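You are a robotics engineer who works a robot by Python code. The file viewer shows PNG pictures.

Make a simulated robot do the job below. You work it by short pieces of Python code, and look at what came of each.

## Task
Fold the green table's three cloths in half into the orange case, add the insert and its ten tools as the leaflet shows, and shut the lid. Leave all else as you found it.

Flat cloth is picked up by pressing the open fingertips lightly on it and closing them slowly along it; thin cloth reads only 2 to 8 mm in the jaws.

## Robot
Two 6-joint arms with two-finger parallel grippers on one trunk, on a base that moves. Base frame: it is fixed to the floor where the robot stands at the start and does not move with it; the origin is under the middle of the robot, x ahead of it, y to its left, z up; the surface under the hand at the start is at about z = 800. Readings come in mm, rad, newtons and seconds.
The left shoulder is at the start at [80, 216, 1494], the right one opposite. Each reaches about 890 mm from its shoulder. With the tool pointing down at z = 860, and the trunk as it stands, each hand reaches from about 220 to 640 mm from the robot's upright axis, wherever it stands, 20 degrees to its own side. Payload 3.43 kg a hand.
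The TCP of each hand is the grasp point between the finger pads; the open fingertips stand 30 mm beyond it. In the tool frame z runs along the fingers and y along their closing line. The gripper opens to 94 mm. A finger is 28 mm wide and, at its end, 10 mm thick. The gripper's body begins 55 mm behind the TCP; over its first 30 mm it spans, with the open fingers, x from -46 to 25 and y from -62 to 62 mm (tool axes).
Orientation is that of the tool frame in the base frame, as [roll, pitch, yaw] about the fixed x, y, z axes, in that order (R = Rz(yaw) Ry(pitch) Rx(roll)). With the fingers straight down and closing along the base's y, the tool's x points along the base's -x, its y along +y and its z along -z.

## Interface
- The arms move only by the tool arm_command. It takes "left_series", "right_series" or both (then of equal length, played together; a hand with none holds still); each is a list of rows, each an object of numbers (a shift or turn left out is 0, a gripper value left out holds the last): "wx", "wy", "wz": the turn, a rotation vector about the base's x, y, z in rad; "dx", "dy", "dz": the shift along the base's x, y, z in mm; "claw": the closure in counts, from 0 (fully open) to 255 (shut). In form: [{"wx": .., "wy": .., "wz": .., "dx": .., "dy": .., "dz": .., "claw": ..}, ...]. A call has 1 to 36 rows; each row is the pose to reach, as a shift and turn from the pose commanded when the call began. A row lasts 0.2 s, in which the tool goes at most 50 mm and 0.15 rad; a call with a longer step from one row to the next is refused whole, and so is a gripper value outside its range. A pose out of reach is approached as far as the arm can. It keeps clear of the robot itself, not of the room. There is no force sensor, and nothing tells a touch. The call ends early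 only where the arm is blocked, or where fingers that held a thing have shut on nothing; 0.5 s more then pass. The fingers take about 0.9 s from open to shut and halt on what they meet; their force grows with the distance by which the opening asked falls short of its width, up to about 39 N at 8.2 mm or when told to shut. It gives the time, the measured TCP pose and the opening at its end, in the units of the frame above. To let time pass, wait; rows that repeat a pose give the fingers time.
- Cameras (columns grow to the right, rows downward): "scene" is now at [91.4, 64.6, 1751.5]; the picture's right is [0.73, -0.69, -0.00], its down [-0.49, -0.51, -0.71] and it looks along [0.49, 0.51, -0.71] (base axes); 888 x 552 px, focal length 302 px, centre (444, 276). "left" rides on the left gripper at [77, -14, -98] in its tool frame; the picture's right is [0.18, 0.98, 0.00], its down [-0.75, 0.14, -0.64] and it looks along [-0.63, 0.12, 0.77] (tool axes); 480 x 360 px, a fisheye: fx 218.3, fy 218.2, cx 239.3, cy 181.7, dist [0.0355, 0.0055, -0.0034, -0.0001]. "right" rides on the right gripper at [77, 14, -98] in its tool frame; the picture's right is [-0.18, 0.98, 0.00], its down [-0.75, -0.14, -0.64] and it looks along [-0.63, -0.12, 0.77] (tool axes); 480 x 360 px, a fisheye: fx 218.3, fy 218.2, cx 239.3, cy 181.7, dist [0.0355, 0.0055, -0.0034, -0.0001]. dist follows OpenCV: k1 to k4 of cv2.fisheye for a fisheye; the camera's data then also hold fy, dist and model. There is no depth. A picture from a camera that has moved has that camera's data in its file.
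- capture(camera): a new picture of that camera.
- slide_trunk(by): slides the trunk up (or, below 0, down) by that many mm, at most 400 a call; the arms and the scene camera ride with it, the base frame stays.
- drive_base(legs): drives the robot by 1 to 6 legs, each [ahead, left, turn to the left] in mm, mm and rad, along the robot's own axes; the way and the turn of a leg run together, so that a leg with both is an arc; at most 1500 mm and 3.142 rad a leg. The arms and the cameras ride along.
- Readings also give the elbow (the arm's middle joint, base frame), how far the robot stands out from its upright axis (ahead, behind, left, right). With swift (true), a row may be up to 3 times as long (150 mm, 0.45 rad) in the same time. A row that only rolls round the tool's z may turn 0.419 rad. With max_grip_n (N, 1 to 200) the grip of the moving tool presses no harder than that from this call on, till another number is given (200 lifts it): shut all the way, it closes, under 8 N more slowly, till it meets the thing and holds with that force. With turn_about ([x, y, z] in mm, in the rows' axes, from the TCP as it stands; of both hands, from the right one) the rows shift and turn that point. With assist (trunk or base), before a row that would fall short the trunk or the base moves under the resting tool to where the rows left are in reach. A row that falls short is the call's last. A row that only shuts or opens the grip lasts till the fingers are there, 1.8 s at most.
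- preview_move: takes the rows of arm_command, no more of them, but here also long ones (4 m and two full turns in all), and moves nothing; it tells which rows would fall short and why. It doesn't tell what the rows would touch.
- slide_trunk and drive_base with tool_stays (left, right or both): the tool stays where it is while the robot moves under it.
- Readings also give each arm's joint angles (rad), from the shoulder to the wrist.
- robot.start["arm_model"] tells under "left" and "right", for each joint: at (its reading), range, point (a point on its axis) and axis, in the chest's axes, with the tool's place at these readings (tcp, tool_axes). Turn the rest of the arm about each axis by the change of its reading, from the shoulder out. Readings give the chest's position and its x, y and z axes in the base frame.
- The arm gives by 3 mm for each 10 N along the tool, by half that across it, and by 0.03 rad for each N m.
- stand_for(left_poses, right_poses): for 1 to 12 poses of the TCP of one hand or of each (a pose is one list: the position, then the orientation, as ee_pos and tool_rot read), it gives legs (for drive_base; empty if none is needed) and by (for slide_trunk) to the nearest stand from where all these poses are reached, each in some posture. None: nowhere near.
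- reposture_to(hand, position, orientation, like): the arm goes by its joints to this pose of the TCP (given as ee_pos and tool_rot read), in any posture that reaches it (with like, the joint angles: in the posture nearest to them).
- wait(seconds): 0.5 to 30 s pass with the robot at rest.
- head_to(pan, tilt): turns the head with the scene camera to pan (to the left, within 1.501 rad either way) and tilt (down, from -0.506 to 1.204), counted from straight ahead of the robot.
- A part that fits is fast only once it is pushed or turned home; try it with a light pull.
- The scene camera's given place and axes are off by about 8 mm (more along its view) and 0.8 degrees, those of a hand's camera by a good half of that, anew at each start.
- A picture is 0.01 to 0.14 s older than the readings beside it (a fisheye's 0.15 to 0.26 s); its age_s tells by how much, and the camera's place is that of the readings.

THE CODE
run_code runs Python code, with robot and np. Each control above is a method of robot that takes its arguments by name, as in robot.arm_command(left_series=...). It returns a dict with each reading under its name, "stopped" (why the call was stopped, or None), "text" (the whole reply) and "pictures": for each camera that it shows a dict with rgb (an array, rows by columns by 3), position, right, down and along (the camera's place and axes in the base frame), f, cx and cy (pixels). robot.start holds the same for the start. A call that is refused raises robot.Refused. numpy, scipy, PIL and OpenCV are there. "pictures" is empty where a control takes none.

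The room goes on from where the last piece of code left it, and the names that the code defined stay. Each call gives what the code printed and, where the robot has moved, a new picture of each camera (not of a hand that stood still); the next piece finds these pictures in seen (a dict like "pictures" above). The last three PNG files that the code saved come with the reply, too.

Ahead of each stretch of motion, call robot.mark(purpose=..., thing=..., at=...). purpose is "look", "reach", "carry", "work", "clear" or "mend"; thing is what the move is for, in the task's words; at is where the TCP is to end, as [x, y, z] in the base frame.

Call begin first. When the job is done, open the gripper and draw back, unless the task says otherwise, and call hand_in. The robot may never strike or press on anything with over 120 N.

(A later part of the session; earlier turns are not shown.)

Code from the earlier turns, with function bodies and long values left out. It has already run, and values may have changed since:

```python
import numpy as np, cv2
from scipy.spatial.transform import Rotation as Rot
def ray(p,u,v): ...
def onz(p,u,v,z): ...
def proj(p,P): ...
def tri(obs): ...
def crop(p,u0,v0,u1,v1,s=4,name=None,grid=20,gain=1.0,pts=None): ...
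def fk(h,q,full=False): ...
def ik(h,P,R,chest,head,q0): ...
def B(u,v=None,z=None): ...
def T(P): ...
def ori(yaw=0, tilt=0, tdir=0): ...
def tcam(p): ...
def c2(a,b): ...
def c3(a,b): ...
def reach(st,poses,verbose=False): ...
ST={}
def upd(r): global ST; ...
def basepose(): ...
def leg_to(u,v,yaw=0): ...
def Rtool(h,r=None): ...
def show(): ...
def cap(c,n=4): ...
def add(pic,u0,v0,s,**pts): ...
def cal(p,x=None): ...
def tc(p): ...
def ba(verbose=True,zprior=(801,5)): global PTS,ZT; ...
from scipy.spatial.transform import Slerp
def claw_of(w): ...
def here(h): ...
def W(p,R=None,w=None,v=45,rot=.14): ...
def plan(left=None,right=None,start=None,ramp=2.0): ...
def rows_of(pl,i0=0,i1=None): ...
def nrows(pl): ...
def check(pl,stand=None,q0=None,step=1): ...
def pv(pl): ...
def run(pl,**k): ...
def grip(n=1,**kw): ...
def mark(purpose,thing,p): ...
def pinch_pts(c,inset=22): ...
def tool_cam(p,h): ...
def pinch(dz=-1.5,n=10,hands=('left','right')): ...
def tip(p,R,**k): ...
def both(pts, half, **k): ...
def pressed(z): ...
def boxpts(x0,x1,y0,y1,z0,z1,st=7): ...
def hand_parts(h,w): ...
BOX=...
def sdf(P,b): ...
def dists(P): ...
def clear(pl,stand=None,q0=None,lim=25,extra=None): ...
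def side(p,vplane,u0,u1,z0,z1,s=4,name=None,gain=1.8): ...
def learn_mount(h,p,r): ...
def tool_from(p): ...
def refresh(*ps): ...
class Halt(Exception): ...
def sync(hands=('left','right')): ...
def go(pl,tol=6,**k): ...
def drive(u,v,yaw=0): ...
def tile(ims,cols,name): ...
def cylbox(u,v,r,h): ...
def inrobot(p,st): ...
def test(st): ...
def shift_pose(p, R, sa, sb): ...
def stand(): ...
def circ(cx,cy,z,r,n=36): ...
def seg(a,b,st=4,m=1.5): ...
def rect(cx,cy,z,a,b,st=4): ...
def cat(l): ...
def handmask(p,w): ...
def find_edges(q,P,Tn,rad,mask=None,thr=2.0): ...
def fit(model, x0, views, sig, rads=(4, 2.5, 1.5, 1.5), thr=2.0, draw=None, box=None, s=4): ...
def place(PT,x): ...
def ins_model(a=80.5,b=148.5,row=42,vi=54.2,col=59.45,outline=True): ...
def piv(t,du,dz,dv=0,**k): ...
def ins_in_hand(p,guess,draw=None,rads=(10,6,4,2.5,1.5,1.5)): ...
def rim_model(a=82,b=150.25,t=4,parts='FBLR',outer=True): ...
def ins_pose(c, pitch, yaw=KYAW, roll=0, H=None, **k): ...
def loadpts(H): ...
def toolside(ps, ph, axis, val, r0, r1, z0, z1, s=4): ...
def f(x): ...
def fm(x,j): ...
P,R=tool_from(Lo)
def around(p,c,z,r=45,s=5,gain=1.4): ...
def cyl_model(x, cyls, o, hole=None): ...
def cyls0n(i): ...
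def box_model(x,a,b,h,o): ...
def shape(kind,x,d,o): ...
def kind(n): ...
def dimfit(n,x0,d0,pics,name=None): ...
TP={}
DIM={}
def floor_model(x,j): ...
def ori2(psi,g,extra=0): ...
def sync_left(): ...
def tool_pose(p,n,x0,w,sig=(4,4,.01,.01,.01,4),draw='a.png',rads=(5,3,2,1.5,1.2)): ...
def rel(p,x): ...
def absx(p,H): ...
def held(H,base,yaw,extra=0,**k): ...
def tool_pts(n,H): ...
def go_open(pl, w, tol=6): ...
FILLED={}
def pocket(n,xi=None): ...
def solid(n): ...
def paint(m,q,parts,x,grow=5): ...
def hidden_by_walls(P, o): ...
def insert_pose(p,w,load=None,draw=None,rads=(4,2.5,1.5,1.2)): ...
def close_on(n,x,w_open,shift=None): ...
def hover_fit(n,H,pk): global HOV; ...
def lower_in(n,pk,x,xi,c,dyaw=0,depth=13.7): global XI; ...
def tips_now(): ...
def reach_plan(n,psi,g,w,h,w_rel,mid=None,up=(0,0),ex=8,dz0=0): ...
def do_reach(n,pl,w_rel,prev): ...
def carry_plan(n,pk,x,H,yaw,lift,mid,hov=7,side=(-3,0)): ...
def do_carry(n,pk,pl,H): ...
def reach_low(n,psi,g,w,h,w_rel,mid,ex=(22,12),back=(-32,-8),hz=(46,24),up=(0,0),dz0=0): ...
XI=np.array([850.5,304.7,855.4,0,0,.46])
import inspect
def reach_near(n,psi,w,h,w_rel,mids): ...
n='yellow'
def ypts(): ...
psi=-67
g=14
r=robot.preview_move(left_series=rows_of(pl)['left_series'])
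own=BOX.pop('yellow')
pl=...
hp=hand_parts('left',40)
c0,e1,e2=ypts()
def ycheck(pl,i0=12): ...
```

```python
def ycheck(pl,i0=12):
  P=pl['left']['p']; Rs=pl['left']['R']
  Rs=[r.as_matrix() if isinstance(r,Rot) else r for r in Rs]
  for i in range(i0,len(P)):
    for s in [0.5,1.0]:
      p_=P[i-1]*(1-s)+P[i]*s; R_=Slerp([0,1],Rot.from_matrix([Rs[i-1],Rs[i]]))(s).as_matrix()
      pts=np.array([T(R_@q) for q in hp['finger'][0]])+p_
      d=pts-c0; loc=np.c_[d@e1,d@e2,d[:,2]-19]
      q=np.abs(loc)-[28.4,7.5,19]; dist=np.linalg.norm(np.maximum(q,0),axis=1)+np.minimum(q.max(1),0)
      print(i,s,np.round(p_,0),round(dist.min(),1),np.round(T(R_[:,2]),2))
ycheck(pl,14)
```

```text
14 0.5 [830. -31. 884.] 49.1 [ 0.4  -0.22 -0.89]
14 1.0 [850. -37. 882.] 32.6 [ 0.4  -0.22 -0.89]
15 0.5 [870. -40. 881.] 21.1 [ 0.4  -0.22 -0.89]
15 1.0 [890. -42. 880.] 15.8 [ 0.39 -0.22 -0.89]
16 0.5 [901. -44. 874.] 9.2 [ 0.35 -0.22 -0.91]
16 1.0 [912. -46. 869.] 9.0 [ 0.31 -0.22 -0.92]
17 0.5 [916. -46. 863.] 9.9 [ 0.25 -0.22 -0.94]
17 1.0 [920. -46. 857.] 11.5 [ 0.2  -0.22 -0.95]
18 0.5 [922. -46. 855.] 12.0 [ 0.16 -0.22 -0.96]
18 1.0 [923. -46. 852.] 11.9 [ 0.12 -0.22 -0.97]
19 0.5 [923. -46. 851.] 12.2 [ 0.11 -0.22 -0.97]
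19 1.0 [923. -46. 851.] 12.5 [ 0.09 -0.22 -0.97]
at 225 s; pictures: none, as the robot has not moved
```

```python
x,H=do_reach(n,pl,40,'jar')
```

```text
t 230.5 stopped None stand [ 238.76  -67.34 1445.  ] yaw -29.04 head [0.548, 0.85]
left [922.24 -46.67 850.7 ] x [-0.38  0.89 -0.24] z [ 0.09 -0.22 -0.97] w 40.1 q [0.339, 0.445, 0.0, 0.976, 0.215, -1.299, -1.047]
right [ 446.95 -455.72  988.6 ] x [-0.94  0.13 -0.32] z [ 0.3  -0.17 -0.94] w 40.1 q [0.103, -0.337, 0.0, 2.311, 0.035, -1.627, -0.447]
fit [924.55 -56.97 800.     0.    -0.   -67.99] n [79] med [0.59]
seen from the hand [ 3.11 -1.82 51.42] [-179.98  -13.83 -179.01]
at 230 s; pictures: scene, left, a.png
```

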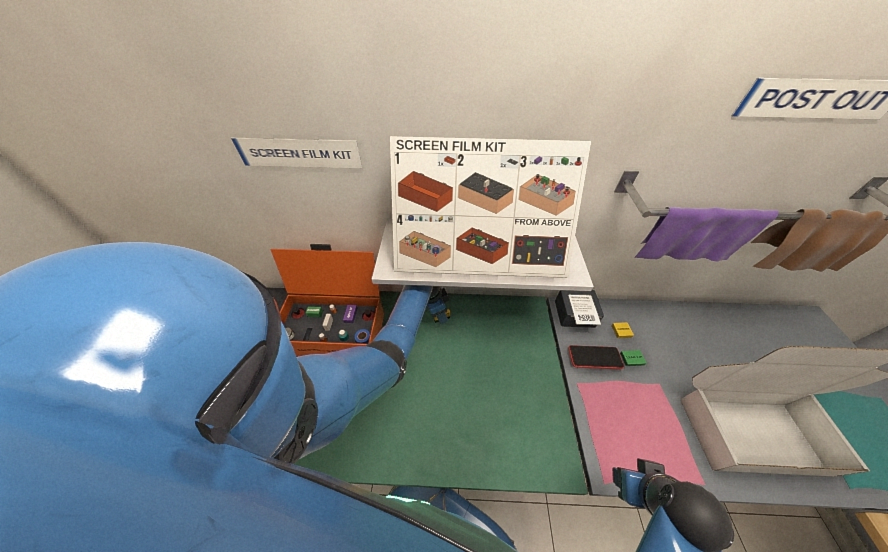

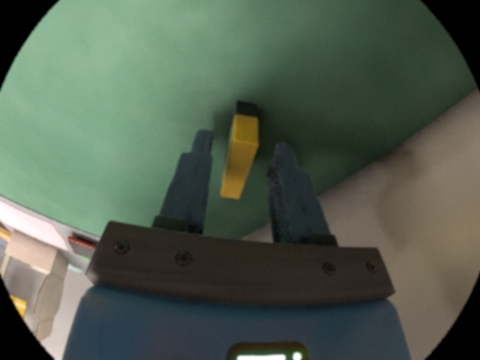

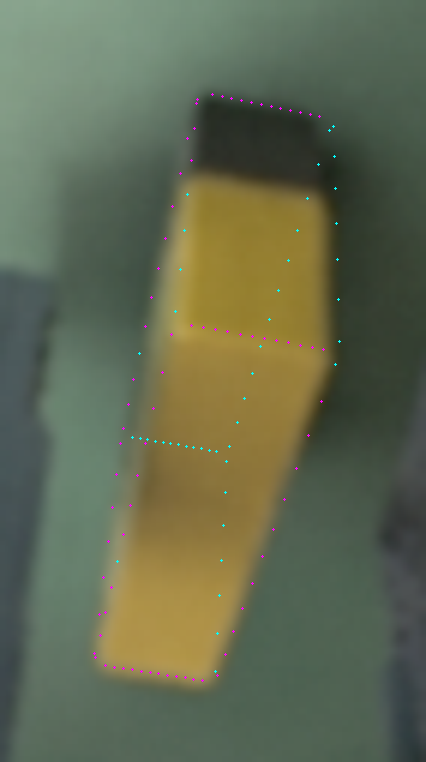

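```python
p=sync_left()
D0=DIM['yellow'].copy()
res=dimfit('yellow',x,np.array([28.0,6.8,38.]),[p])
print(res, DIM['yellow'])
im=crop(p,205,90,275,210,8) if False else None
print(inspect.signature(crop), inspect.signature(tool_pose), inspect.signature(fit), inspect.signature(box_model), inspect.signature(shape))
```

```text
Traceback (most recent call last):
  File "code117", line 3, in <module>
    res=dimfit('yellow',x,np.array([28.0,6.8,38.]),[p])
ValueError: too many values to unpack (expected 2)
at 230 s; pictures: none, as the robot has not moved
```

```python
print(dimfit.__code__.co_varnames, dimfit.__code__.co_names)
try:
    res=dimfit('yellow',x,np.array([28.0,6.8,38.]),[(p,ST['left_width'])]); print(res)
except Exception as e:
    import traceback; traceback.print_exc()
print(DIM['yellow'])
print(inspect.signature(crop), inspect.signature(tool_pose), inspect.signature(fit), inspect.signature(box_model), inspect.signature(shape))
```

```text
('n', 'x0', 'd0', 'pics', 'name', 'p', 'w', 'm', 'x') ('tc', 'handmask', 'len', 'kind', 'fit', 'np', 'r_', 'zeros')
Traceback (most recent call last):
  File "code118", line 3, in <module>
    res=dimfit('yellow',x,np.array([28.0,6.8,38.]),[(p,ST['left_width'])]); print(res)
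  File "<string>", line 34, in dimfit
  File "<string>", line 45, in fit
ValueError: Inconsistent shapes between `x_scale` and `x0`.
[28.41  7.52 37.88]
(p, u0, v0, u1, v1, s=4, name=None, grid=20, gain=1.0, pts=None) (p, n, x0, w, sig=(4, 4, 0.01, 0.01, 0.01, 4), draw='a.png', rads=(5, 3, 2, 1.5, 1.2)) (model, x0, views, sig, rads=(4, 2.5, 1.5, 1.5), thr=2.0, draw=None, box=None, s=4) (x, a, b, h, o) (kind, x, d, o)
at 230 s; pictures: none, as the robot has not moved
```

```python
try:
    res=dimfit('yellow',np.array([924.55,-56.97,-68.]),np.array([28.0,6.8,38.]),[(p,ST['left_width'])],name='a.png'); print(res)
except Exception as e:
    import traceback; traceback.print_exc()
print(DIM['yellow'])
crop(p,205,90,275,210,8,name='b.png',grid=10,gain=1.5)
```

```text
fit [924.57 -57.44 -67.55  28.99   7.02  37.91   0.    -0.04] n [82] med [0.14]
(array([924.57, -57.44, -67.55]), array([28.99,  7.02, 37.91]))
[28.41  7.52 37.88]
at 230 s; pictures: a.png, b.png
```

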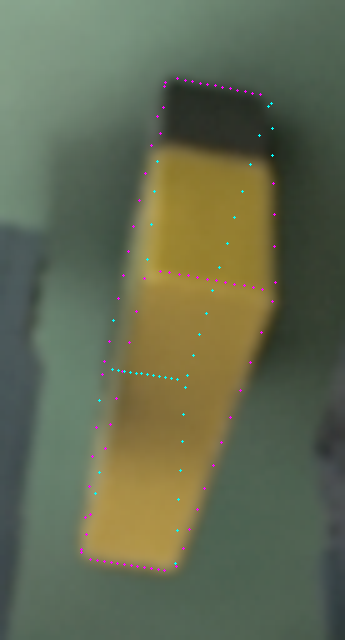

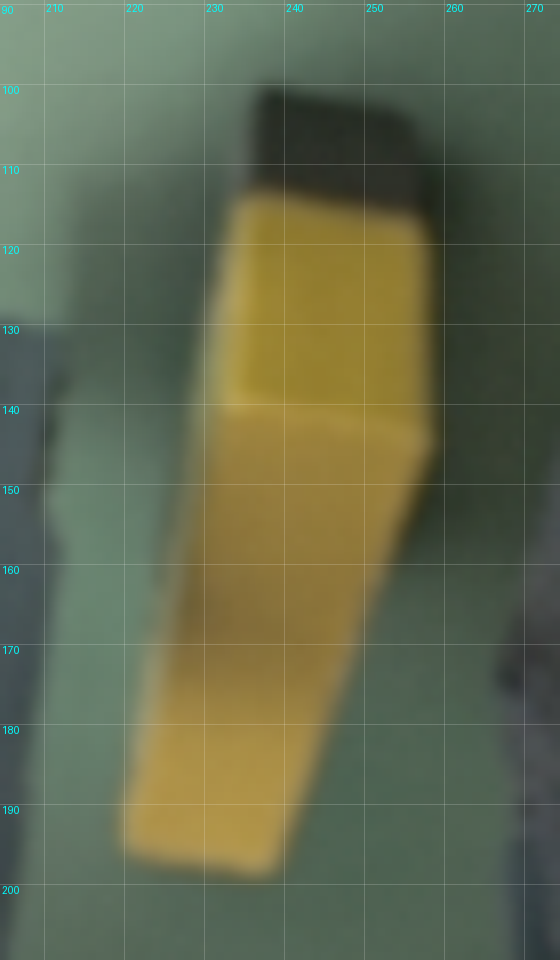

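```python
DIM['yellow']=np.array([27.6,7.0,40.0])
x=tool_pose(p,n,[924.0,-56.2,800,0,0,-67.6],ST['left_width']); H=rel(p,x); print('seen from the hand',H[0],np.degrees(Rot.from_matrix(H[1]).as_euler('xyz')))
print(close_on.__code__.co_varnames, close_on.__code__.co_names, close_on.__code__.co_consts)
```

```text
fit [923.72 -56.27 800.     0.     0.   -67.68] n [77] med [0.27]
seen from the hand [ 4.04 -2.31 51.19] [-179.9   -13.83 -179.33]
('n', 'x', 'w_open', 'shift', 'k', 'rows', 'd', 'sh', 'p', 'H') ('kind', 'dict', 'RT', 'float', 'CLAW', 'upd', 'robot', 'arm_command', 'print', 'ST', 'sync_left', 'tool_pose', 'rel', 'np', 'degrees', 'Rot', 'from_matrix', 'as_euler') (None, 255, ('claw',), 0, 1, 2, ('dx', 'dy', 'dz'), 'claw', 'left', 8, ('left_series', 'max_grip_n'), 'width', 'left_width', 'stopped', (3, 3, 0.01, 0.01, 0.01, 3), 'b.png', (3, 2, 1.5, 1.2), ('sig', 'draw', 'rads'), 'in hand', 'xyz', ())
at 230 s; pictures: a.png
```

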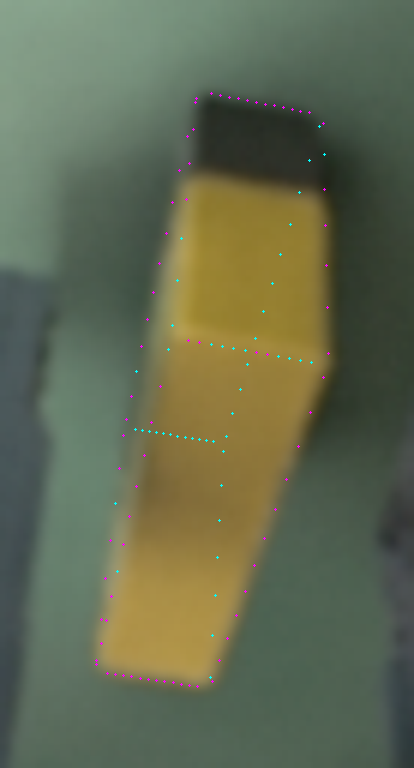

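```python
BOX.pop(n); x,H=close_on(n,x,40,shift=np.array([-2.2,-0.95,0]))
yaw_end=XI[5]
pl=carry_plan(n,'yellow',x,H,yaw_end,lift=[([-4,0,6],0,5,12),([-26,1,15],0,14,28)],mid=[([845,-46,826],-67,18),([785,-5,842],-62,18),([748,75,885],-48,14),([757,180,916],-25,6),([795,315,914],-3,0)],side=(0,0))
clear(pl,lim=20,extra={'left':tool_pts(n,H)})
r=robot.preview_move(left_series=rows_of(pl)['left_series']); print(r['text'])
print(np.round(pl['left']['p'],0).tolist())
```

```text
width 13.3 None
fit [926.39 -55.98 800.     0.     0.   -64.2 ] n [35] med [0.15]
in hand [ 3.08  1.76 51.08] [-178.99  -13.74  177.08]
left rows 21 ik err 0.0 at 17 qmin [ 0.29 -0.32  1.02  0.15 -1.73 -1.05] qmax [ 1.21  0.42  2.12  0.25 -1.19 -0.69]
   near: {('load', 'table'): (2.3, 0), ('load', 'insert'): (7.0, 20)}
left rows 21 ik err 0.0 at 17 qmin [ 0.29 -0.32  1.02  0.15 -1.73 -1.05] qmax [ 1.21  0.42  2.12  0.25 -1.19 -0.69]
   near: {('finger', 'front'): (16.3, 20), ('load', 'front'): (12.3, 20), ('load', 'caseR'): (18.5, 10), ('load', 'table'): (2.3, 0), ('load', 'insert'): (7.0, 20), ('forearm', 'shelf'): (16.6, 0)}
left hand would fall short: row 8, 9, 10, 11, 12, 13, 14, 15, 16, 17, 18, 19, 20, 21 (row 8: the arm would meet the robot's body; short by 16.0 mm and 0.035 rad; another posture of the arm reaches the last pose; with assist the robot looks for a place from which the rows are in reach)
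[[920.0, -48.0, 852.0], [913.0, -48.0, 856.0], [889.0, -47.0, 862.0], [850.0, -43.0, 868.0], [808.0, -31.0, 876.0], [773.0, -7.0, 884.0], [749.0, 25.0, 900.0], [732.0, 60.0, 921.0], [730.0, 95.0, 938.0], [733.0, 127.0, 952.0], [739.0, 161.0, 963.0], [746.0, 197.0, 965.0], [759.0, 238.0, 965.0], [774.0, 279.0, 965.0], [787.0, 319.0, 964.0], [794.0, 347.0, 959.0], [798.0, 363.0, 945.0], [798.0, 363.0, 929.0], [798.0, 363.0, 919.0], [798.0, 363.0, 914.0], [798.0, 363.0, 913.0]]
at 233 s; pictures: scene, left, b.png
```

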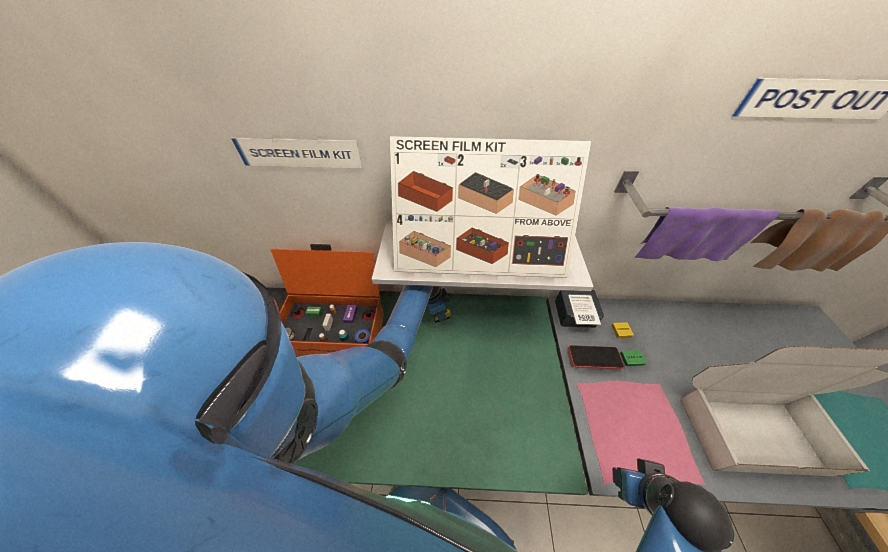

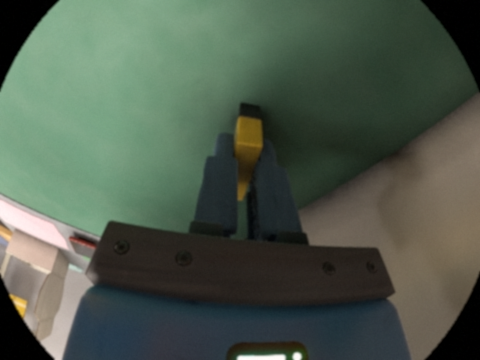

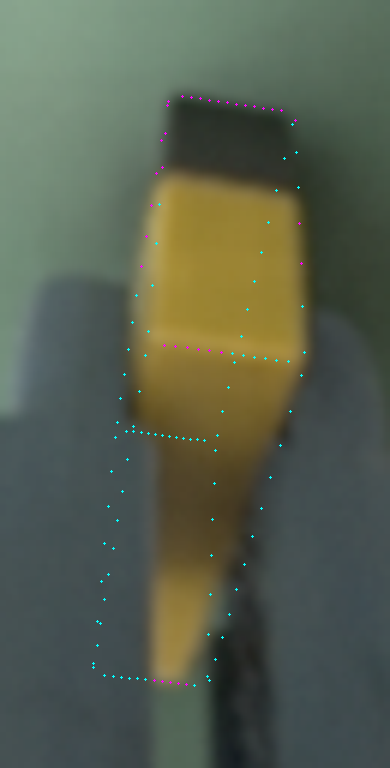

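```python
p=sync_left()
H=(np.array([3.4,0.33,51.1]),Rot.from_euler('xyz',[180,-13.8,180],degrees=True).as_matrix())
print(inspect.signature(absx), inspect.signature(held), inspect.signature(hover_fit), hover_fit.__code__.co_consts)
x0=absx(p,H); print(x0)
x=tool_pose(p,n,x0,ST['left_width'],sig=(1.5,1.5,0.01,0.01,0.01,0.05),rads=(2,1.5,1.2)); H1=rel(p,x); print(H1[0],np.degrees(Rot.from_matrix(H1[1]).as_euler('xyz')))
for mids in [[([845,-46,826],-67,17),([792,-8,840],-64,14),([764,72,884],-55,7),([770,180,916],-32,0),([797,315,914],-4,0)],
             [([845,-46,826],-67,17),([790,-5,842],-66,14),([762,75,886],-62,8),([772,185,916],-40,1),([797,315,914],-5,0)]]:
    pl=carry_plan(n,'yellow',x,H,yaw_end,lift=[([-4,0,6],0,5,12),([-26,1,15],0,14,28)],mid=mids,side=(0,0))
    clear(pl,lim=20,extra={'left':tool_pts(n,H)})
    r=robot.preview_move(left_series=rows_of(pl)['left_series']); print(r['text'])
```

```text
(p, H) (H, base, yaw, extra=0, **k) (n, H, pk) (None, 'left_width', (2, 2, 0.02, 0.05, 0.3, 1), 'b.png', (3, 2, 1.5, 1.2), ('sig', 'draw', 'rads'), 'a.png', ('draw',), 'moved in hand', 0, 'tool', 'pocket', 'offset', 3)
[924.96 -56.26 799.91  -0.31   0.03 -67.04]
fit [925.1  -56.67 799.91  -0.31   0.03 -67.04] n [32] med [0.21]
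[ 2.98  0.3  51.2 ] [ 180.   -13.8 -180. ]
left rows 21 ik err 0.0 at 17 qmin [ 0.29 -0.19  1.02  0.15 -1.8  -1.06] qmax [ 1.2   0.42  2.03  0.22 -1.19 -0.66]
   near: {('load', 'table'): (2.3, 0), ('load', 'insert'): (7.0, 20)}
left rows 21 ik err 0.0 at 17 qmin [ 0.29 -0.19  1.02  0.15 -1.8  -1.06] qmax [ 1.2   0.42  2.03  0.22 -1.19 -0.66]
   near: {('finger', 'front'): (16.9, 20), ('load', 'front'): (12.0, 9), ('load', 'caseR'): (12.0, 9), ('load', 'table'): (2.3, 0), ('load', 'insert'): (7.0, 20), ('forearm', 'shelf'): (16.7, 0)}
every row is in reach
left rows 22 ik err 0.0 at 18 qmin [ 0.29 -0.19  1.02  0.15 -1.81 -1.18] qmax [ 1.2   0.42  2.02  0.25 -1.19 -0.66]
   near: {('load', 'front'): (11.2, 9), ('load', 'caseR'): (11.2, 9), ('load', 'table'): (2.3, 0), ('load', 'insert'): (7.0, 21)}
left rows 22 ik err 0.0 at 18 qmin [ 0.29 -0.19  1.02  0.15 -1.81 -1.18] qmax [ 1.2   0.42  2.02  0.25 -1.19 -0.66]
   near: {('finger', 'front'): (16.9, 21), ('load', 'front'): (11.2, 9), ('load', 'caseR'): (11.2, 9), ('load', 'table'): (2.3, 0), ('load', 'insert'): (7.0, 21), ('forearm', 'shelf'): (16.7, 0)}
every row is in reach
at 233 s; pictures: scene, a.png
```

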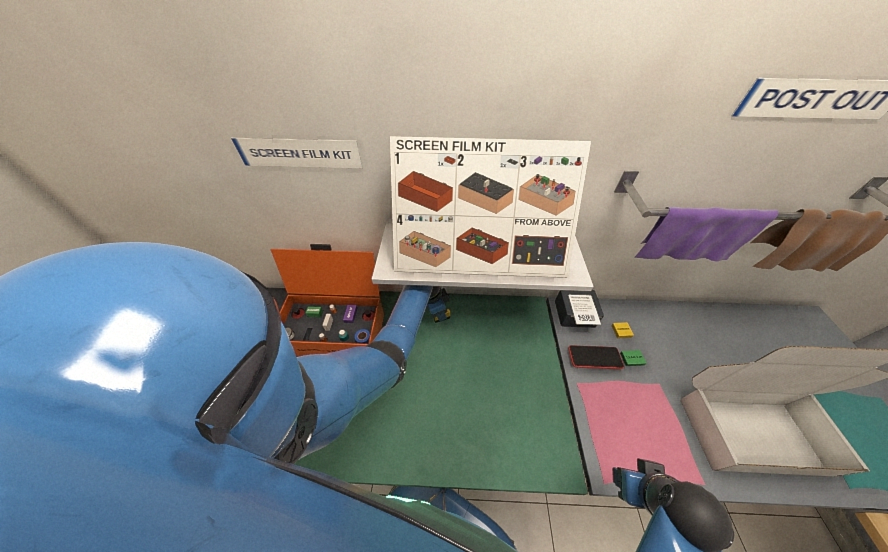

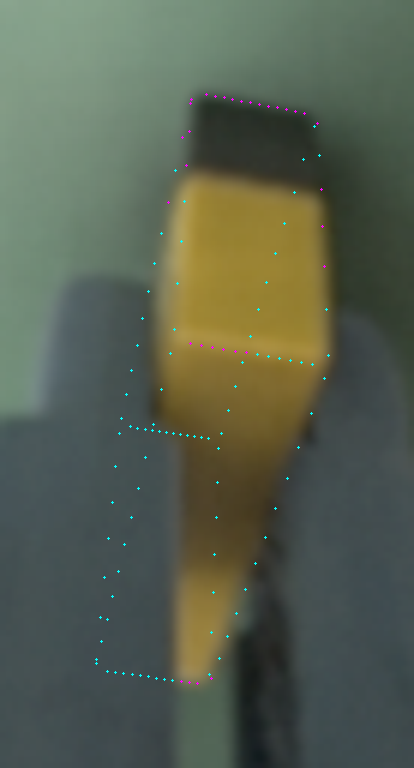

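```python
H=H1; HY=H1
pl=carry_plan(n,'yellow',x,H,yaw_end,lift=[([-4,0,6],0,5,12),([-26,1,15],0,14,28)],mid=[([845,-46,826],-67,17),([790,-8,842],-64,14),([761,70,890],-55,7),([770,180,918],-32,0),([797,315,914],-4,0)],side=(0,0))
clear(pl,lim=20,extra={'left':tool_pts(n,H)})
x,H,xi,c=do_carry(n,'yellow',pl,H)
p=sync_left(); xf=absx(p,HY); print('by the grip',xf,'pocket',c,'by XI',pocket('yellow'))
```

```text
left rows 21 ik err 0.0 at 17 qmin [ 0.29 -0.2   1.02  0.15 -1.8  -1.05] qmax [ 1.2   0.42  2.04  0.22 -1.19 -0.66]
   near: {('load', 'table'): (2.3, 0), ('load', 'insert'): (7.0, 20)}
left rows 21 ik err 0.0 at 17 qmin [ 0.29 -0.2   1.02  0.15 -1.8  -1.05] qmax [ 1.2   0.42  2.04  0.22 -1.19 -0.66]
   near: {('finger', 'front'): (16.5, 20), ('load', 'front'): (12.3, 20), ('load', 'caseR'): (15.8, 9), ('load', 'table'): (2.3, 0), ('load', 'insert'): (7.0, 20), ('forearm', 'shelf'): (16.8, 0)}
t 237.7 stopped None stand [ 238.83  -67.15 1445.  ] yaw -29.05 head [0.548, 0.852]
left [797.21 365.24 912.8 ] x [-0.97 -0.01 -0.24] z [ 0.24  0.   -0.97] w 13.3 q [1.208, 0.23, 0.0, 1.492, 0.154, -1.536, -0.681]
right [ 447.02 -455.53  988.7 ] x [-0.94  0.13 -0.32] z [ 0.3  -0.17 -0.94] w 40.1 q [0.103, -0.337, 0.0, 2.311, 0.035, -1.627, -0.447]
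fit [806.38 364.72 862.42  -0.01   0.91   0.61] n [19] med [0.21]
fit [851.69 305.52 854.25  -0.08  -0.05   0.14] n [40] med [0.11]
moved in hand [ 0.71  0.11 -0.17] tool [806.38 364.72 862.42  -0.01   0.91   0.61] pocket [809.49 364.92 854.13] offset [ 3.11  0.2  -8.28]
by the grip [807.11 364.62 862.42  -0.02   0.02   0.64] pocket [809.49 364.92 854.13] by XI [807.67 364.02 855.4 ]
at 238 s; pictures: scene, left, b.png, a.png
```

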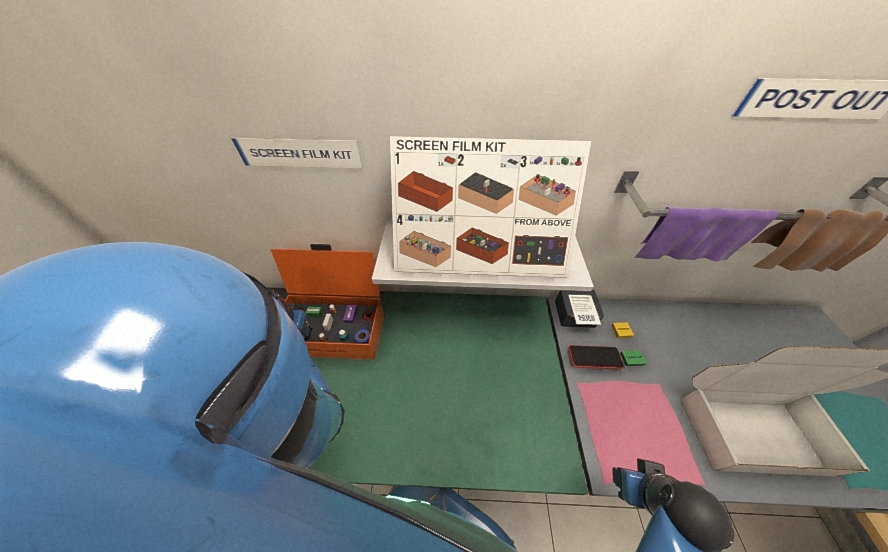

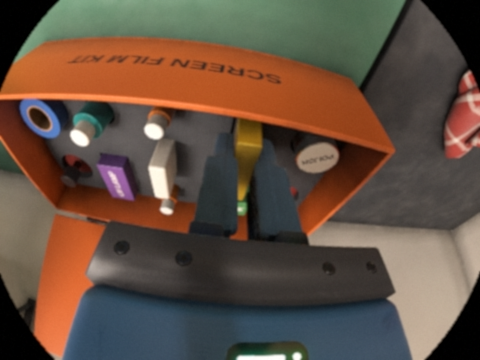

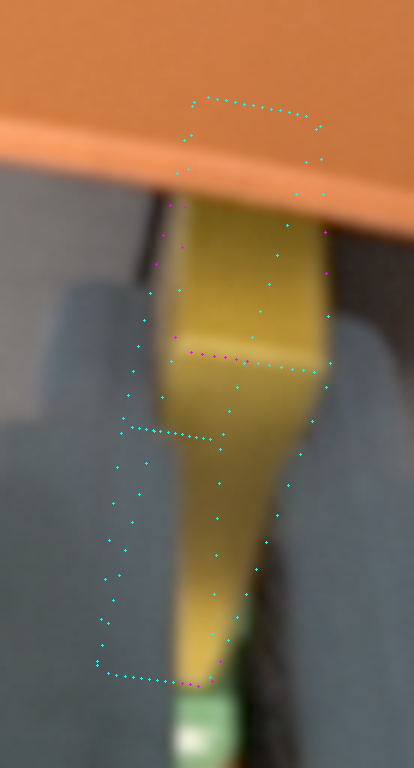

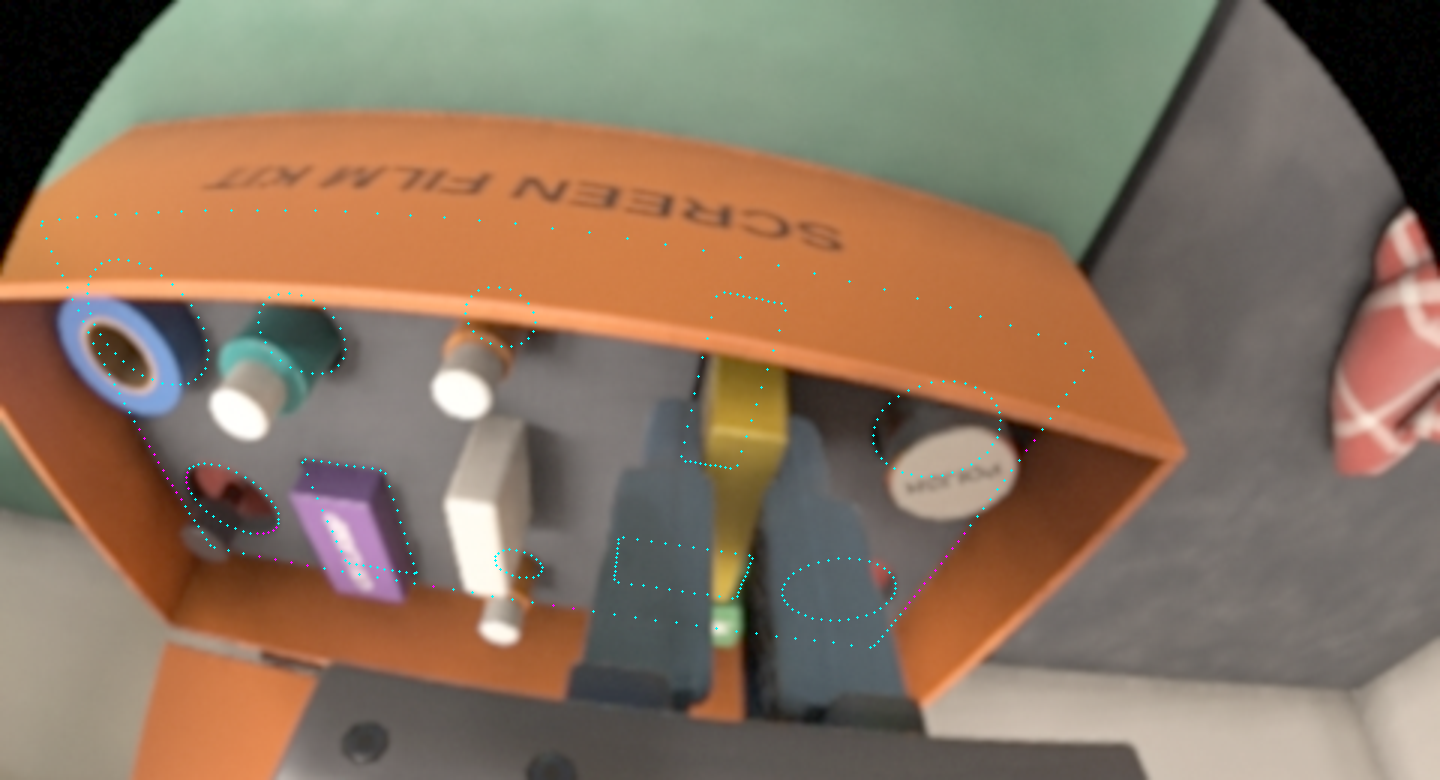

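```python
import dis
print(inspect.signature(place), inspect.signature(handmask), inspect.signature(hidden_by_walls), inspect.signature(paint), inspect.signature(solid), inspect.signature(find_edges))
dis.dis(insert_pose)
```

```text
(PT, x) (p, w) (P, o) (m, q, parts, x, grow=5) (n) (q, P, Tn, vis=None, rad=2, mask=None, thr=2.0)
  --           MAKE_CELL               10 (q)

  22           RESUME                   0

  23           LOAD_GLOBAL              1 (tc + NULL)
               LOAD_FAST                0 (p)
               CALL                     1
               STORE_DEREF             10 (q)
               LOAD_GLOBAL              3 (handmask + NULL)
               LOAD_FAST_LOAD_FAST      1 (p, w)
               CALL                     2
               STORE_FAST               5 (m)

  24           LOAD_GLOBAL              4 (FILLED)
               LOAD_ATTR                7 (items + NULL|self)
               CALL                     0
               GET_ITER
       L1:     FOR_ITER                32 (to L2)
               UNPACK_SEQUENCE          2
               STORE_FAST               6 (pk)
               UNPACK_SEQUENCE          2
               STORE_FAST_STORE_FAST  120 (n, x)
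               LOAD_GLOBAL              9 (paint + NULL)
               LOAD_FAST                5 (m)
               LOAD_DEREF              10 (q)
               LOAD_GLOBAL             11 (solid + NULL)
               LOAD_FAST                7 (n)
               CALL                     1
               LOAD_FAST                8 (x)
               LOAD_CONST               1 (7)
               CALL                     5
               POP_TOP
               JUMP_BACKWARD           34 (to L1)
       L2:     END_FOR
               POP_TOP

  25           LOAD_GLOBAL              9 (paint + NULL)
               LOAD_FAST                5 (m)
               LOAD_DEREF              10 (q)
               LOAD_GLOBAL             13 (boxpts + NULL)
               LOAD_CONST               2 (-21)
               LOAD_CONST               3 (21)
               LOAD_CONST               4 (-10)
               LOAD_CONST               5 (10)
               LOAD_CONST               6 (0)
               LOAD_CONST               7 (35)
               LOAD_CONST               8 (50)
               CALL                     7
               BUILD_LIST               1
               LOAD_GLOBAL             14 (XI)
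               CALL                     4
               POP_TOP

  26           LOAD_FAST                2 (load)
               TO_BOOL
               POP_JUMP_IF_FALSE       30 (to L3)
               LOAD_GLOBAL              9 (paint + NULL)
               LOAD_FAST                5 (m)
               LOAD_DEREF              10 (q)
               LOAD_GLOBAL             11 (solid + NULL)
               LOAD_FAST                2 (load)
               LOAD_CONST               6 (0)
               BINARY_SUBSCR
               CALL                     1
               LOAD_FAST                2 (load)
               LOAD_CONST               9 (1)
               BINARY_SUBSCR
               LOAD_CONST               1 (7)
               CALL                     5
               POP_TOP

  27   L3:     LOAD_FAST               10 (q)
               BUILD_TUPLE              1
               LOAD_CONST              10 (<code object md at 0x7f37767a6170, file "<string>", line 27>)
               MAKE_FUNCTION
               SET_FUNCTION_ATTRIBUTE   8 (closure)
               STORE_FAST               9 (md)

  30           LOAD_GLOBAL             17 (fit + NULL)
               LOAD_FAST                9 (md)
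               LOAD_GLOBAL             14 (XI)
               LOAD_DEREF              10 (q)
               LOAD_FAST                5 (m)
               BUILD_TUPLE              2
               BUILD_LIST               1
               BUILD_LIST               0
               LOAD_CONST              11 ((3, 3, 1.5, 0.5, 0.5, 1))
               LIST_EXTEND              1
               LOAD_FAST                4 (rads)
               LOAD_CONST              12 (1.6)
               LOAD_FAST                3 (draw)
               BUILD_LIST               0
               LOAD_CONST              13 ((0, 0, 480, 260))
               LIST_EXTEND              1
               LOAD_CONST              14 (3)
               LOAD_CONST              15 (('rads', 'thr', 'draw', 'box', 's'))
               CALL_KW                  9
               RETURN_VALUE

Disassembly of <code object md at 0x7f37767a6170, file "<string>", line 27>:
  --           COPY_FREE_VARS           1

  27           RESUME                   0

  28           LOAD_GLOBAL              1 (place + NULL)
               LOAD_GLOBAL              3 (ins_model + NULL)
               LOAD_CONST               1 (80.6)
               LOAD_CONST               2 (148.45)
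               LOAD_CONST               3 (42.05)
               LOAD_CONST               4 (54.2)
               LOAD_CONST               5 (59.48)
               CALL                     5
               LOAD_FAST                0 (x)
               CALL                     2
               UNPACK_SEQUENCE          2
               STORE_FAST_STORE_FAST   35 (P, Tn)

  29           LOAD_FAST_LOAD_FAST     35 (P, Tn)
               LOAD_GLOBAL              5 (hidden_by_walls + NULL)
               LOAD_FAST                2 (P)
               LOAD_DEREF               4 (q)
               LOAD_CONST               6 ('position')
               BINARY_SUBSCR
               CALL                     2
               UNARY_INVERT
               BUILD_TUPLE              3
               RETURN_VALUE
at 238 s; pictures: none, as the robot has not moved
```

```python
p=sync_left(); q=tc(p)
def masks(p,load):
    q=tc(p); m=handmask(p,ST['left_width'])
    for pk,(nn,xx) in FILLED.items(): paint(m,q,solid(nn),xx,7)
    paint(m,q,[boxpts(-21,21,-10,10,0,35,50)],XI)
    if load: paint(m,q,solid(load[0]),load[1],7)
    return m
m=masks(p,('yellow',xf))
def md(x):
    P,Tn=place(ins_model(80.6,148.45,42.05,54.2,59.48),x); return P,Tn,~hidden_by_walls(P,q['position'])
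xi2=fit(md,XI,[(q,m)],[3,3,0.02,0.02,0.02,1],rads=(4,2.5,1.5,1.2),thr=1.6); print('pocket',pocket('yellow',xi2))
m2=handmask(p,ST['left_width'])
def mr(x):
    P,Tn=place(rim_model(),x); return P,Tn,np.ones(len(P),bool)
for sg in [[3,3,0.02,0.02,0.02,1],[3,3,2,0.3,0.3,1]]:
    xr2=fit(mr,np.array([850.3,304.5,896.4,0,0,0.4]),[(q,m2)],sg,rads=(3,2,1.5,1.2),thr=2.0,draw='a.png',box=(0,0,480,260),s=3)
crop(p,215,105,275,205,10,name='b.png',grid=10,gain=1.5)
```

```text
Traceback (most recent call last):
  File "code127", line 11, in <module>
    xi2=fit(md,XI,[(q,m)],[3,3,0.02,0.02,0.02,1],rads=(4,2.5,1.5,1.2),thr=1.6); print('pocket',pocket('yellow',xi2))
TypeError: md() takes 1 positional argument but 2 were given
at 238 s; pictures: none, as the robot has not moved
```

```python
def md(x,o=None):
    P,Tn=place(ins_model(80.6,148.45,42.05,54.2,59.48),x); return P,Tn,~hidden_by_walls(P,q['position'])
xi2=fit(md,XI,[(q,m)],[3,3,0.02,0.02,0.02,1],rads=(4,2.5,1.5,1.2),thr=1.6); print('pocket',pocket('yellow',xi2))
m2=handmask(p,ST['left_width'])
def mr(x,o=None):
    P,Tn=place(rim_model(),x); return P,Tn,np.ones(len(P),bool)
for sg in [[3,3,0.02,0.02,0.02,1],[3,3,2,0.3,0.3,1]]:
    xr2=fit(mr,np.array([850.3,304.5,896.4,0,0,0.4]),[(q,m2)],sg,rads=(3,2,1.5,1.2),thr=2.0,draw='a.png',box=(0,0,480,260),s=3)
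crop(p,215,105,275,205,10,name='b.png',grid=10,gain=1.5)
```

```text
fit [849.69 304.88 855.38   0.01   0.01   0.82] n [42] med [0.5]
pocket [806.79 363.77 855.4 ]
fit [848.54 299.84 896.4    0.9    0.76   1.03] n [178] med [0.2]
fit [849.75 303.28 895.1    0.28   0.46   0.57] n [192] med [0.25]
at 238 s; pictures: a.png, b.png
```

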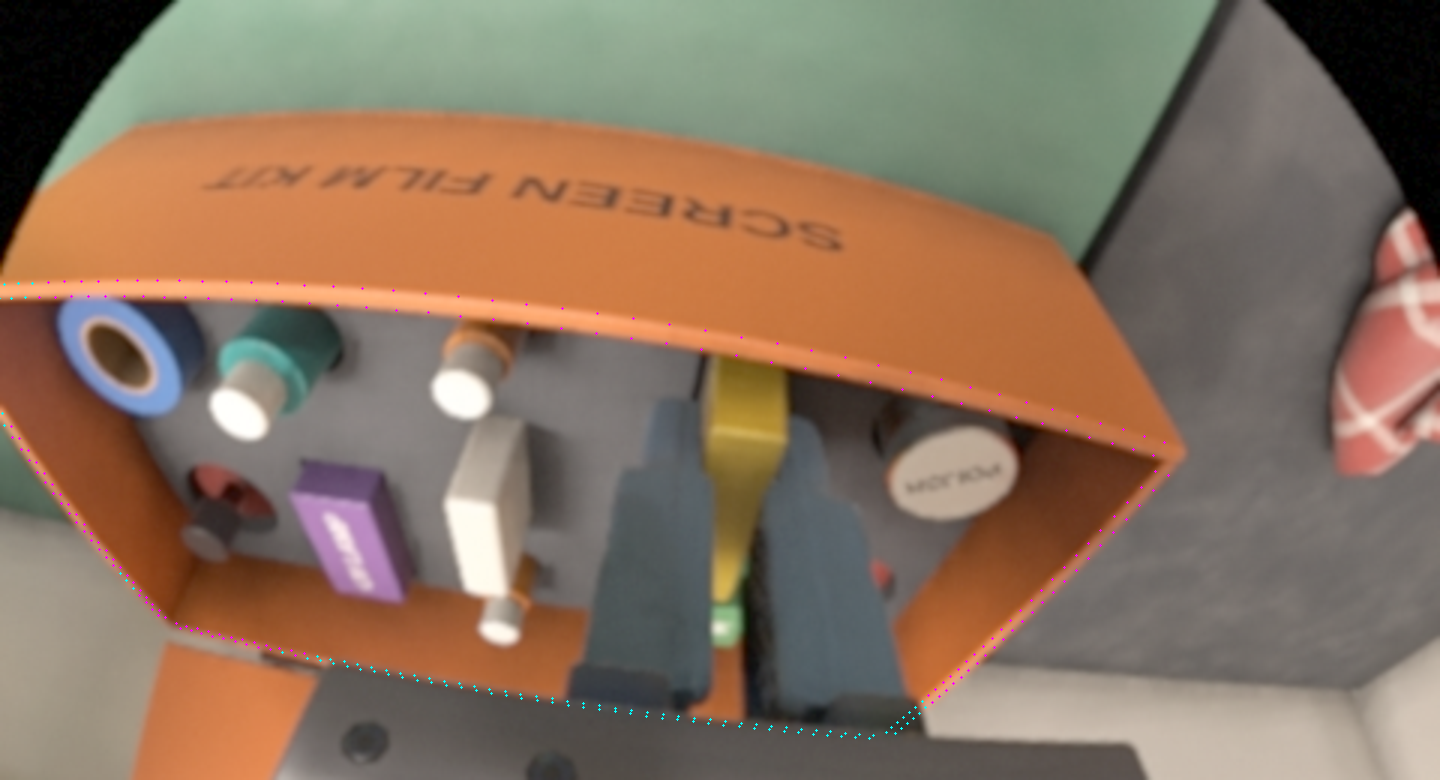

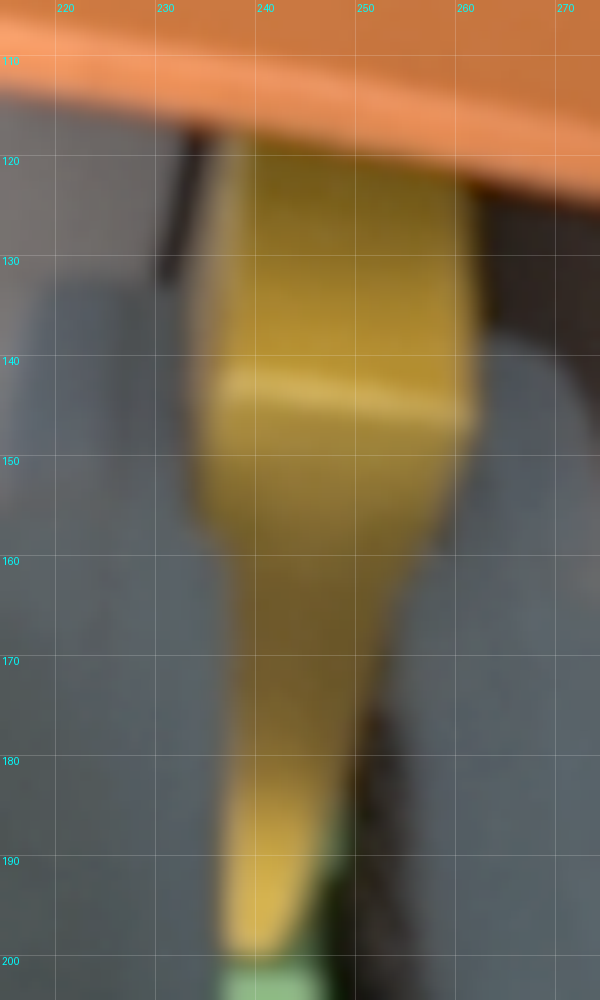

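```python
g_=p['rgb'].astype(float).mean(2)
for yy in range(118,132,2):
    row=g_[yy,226:238]; d=np.diff(row); k=np.argmin(d); 
    a,b,c_=d[k-1],d[k],d[k+1]; off=0.5*(a-c_)/(a-2*b+c_); xx=226+k+0.5+off
    try: P=onz(q,xx,yy,855.4)
    except TypeError: P=onz(q,[xx,yy],855.4)
    print(yy,round(xx,2),np.round(P,2),'centre v',round(float(np.ravel(P)[1])+8.2,2))
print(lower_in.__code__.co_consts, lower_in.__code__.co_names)
```

```text
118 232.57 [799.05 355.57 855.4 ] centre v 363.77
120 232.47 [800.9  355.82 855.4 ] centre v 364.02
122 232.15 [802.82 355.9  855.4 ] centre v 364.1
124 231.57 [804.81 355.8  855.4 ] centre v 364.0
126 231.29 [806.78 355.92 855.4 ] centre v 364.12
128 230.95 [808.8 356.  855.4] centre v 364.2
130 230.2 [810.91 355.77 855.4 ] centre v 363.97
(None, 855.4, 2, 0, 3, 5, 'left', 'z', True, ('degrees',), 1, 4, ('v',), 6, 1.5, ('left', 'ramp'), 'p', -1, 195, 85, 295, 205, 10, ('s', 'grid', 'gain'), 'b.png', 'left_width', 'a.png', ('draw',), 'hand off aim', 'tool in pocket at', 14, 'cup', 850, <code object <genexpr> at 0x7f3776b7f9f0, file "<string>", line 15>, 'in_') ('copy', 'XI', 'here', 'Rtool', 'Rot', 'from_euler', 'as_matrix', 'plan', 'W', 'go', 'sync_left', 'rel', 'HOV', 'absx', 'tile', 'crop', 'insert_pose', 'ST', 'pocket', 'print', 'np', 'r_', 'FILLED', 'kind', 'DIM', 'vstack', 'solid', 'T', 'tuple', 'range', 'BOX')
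at 238 s; pictures: none, as the robot has not moved
```

```python
HOV=p; H=HY
p=lower_in(n,'yellow',xf,XI.copy(),np.array([807.65,364.05,855.4]),dyaw=0)
```

```text
t 239.1 stopped None stand [ 238.83  -67.15 1445.  ] yaw -29.04 head [0.548, 0.852]
left [798.15 364.59 892.2 ] x [-0.97 -0.01 -0.24] z [ 0.24  0.   -0.97] w 13.3 q [1.204, 0.23, 0.0, 1.428, 0.154, -1.471, -0.688]
right [ 446.99 -455.63  988.7 ] x [-0.94  0.13 -0.32] z [ 0.3  -0.17 -0.94] w 40.1 q [0.103, -0.337, 0.0, 2.311, 0.035, -1.627, -0.447]
fit [851.74 305.22 854.24   0.09  -0.05   0.24] n [33] med [0.1]
hand off aim [ 0.51 -0.11  0.14] tool in pocket at [ -1.28  -0.59 -12.36]
at 239 s; pictures: scene, left, b.png, a.png
```

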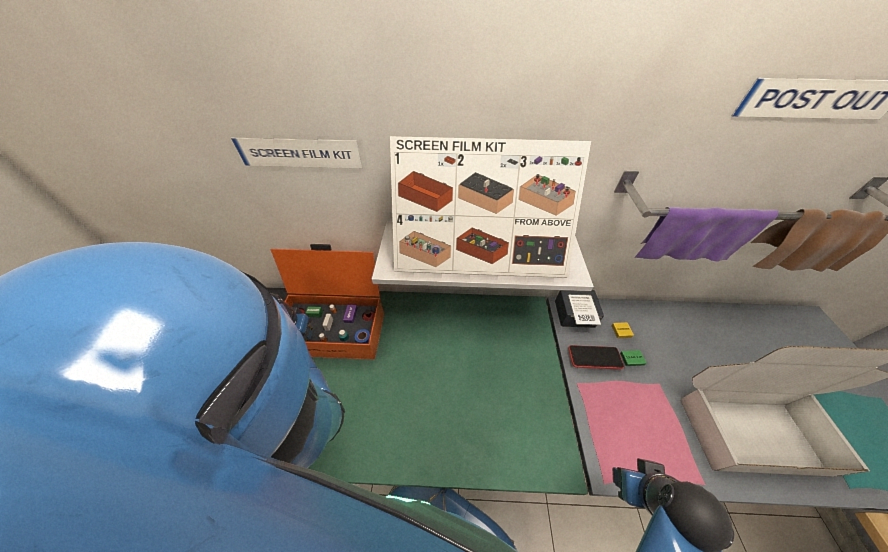

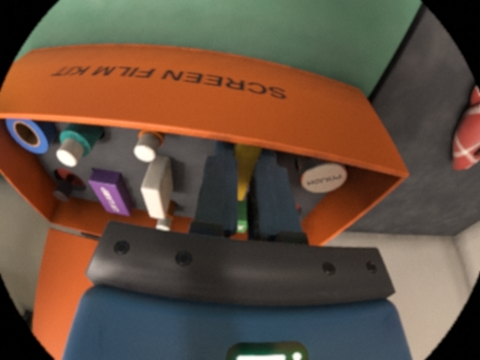

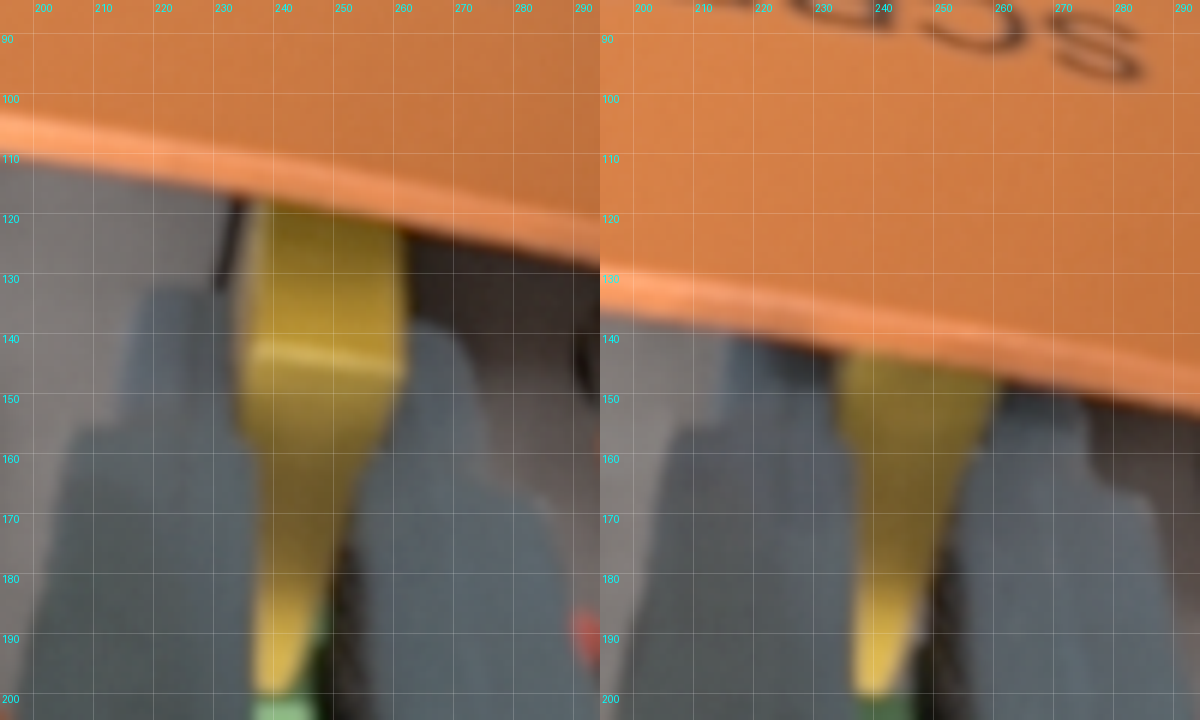

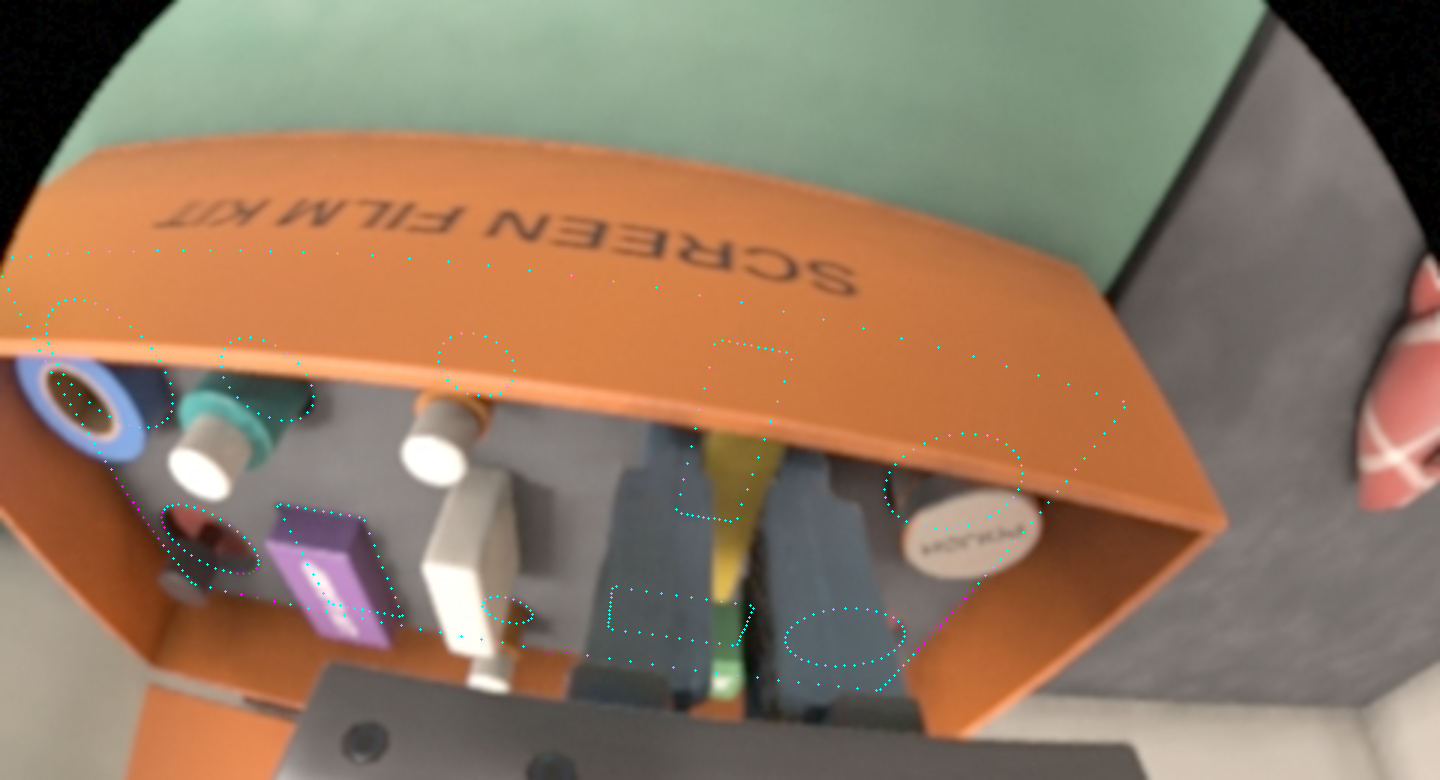

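```python
ps=cap('scene',8)
crop(ps,260,232,400,370,8,name='a.png',grid=10)
from PIL import Image
ims=[]
tabp=np.array([975,304,1080.])
for k in ['Li','Lo','Lp','Lq','Ln','Lb','Lg','L6','L7','Rb','Rg','R6','R7','L2','R2','L3','R3','Lc','Rc','Lh','Rh','qo','Lf','Rf','Lm','Rn']:
    pp_=globals()[k]
    try:
        qq=tc(pp_); uv=np.ravel(proj(qq,tabp[None])) 
        print(k,np.round(qq['position'],0),np.round(uv,0))
    except Exception as e: print(k,e)
for k in ['S1','S2','S4','Sd','Sf','Si','Sj','Sn']:
    qq=tc(globals()[k]); print(k,np.round(qq['position'],0),np.round(np.ravel(proj(qq,tabp[None])),0))
```

```text
Li [ 763.  369. 1047.] [518. 306.]
Lo [ 765.  289. 1082.] [211. 382.]
Lp [ 806.  288. 1012.] [216. 537.]
Lq [ 816.  289. 1008.] [220. 563.]
Ln [ 614.   88. 1068.] [636.  74.]
Lb [ 857.  483. 1042.] [348. 371.]
Lg [ 856.  485. 1045.] [345. 367.]
L6 [ 832.  483. 1106.] [337. 293.]
L7 [ 863.  483. 1035.] [346. 379.]
Rb [ 856.  126. 1040.] [128. 370.]
Rg [ 856.  128. 1044.] [128. 366.]
R6 [ 810.  135. 1103.] [145. 287.]
R7 [ 862.  128. 1035.] [129. 379.]
L2 [ 455.  587. 1095.] [ 66. 339.]
R2 [ 678.  269. 1192.] [302. 287.]
L3 [ 571.  486. 1079.] [476. 315.]
R3 [ 574.  133. 1077.] [-13. 305.]
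Lc [ 770.  483. 1048.] [415. 359.]
Rc [ 768.  127. 1047.] [ 59. 358.]
Lh [ 770.  482. 1048.] [413. 361.]
Rh [ 766.  127. 1047.] [ 60. 358.]
qo [ 817.   17. 1077.] [542. 269.]
Lf [ 556.  109. 1059.] [605.  92.]
Rf [ 558. -243. 1082.] [124. 321.]
Lm [ 616.  -93. 1033.] [622. -16.]
Rn [ 353. -413. 1051.] [528. 259.]
S1 [ 102.  -44. 1746.] [251. 244.]
S2 [ 330.  193. 1746.] [408. 259.]
S4 [ 332.  197. 1661.] [407. 238.]
Sd [ 331.  -14. 1661.] [332. 238.]
Sf [ 332.  201. 1661.] [408. 238.]
Si [ 332.  201. 1661.] [408. 238.]
Sj [ 349. -266. 1661.] [254. 236.]
Sn [ 347.  -84. 1697.] [320. 247.]
at 239 s; pictures: a.png
```

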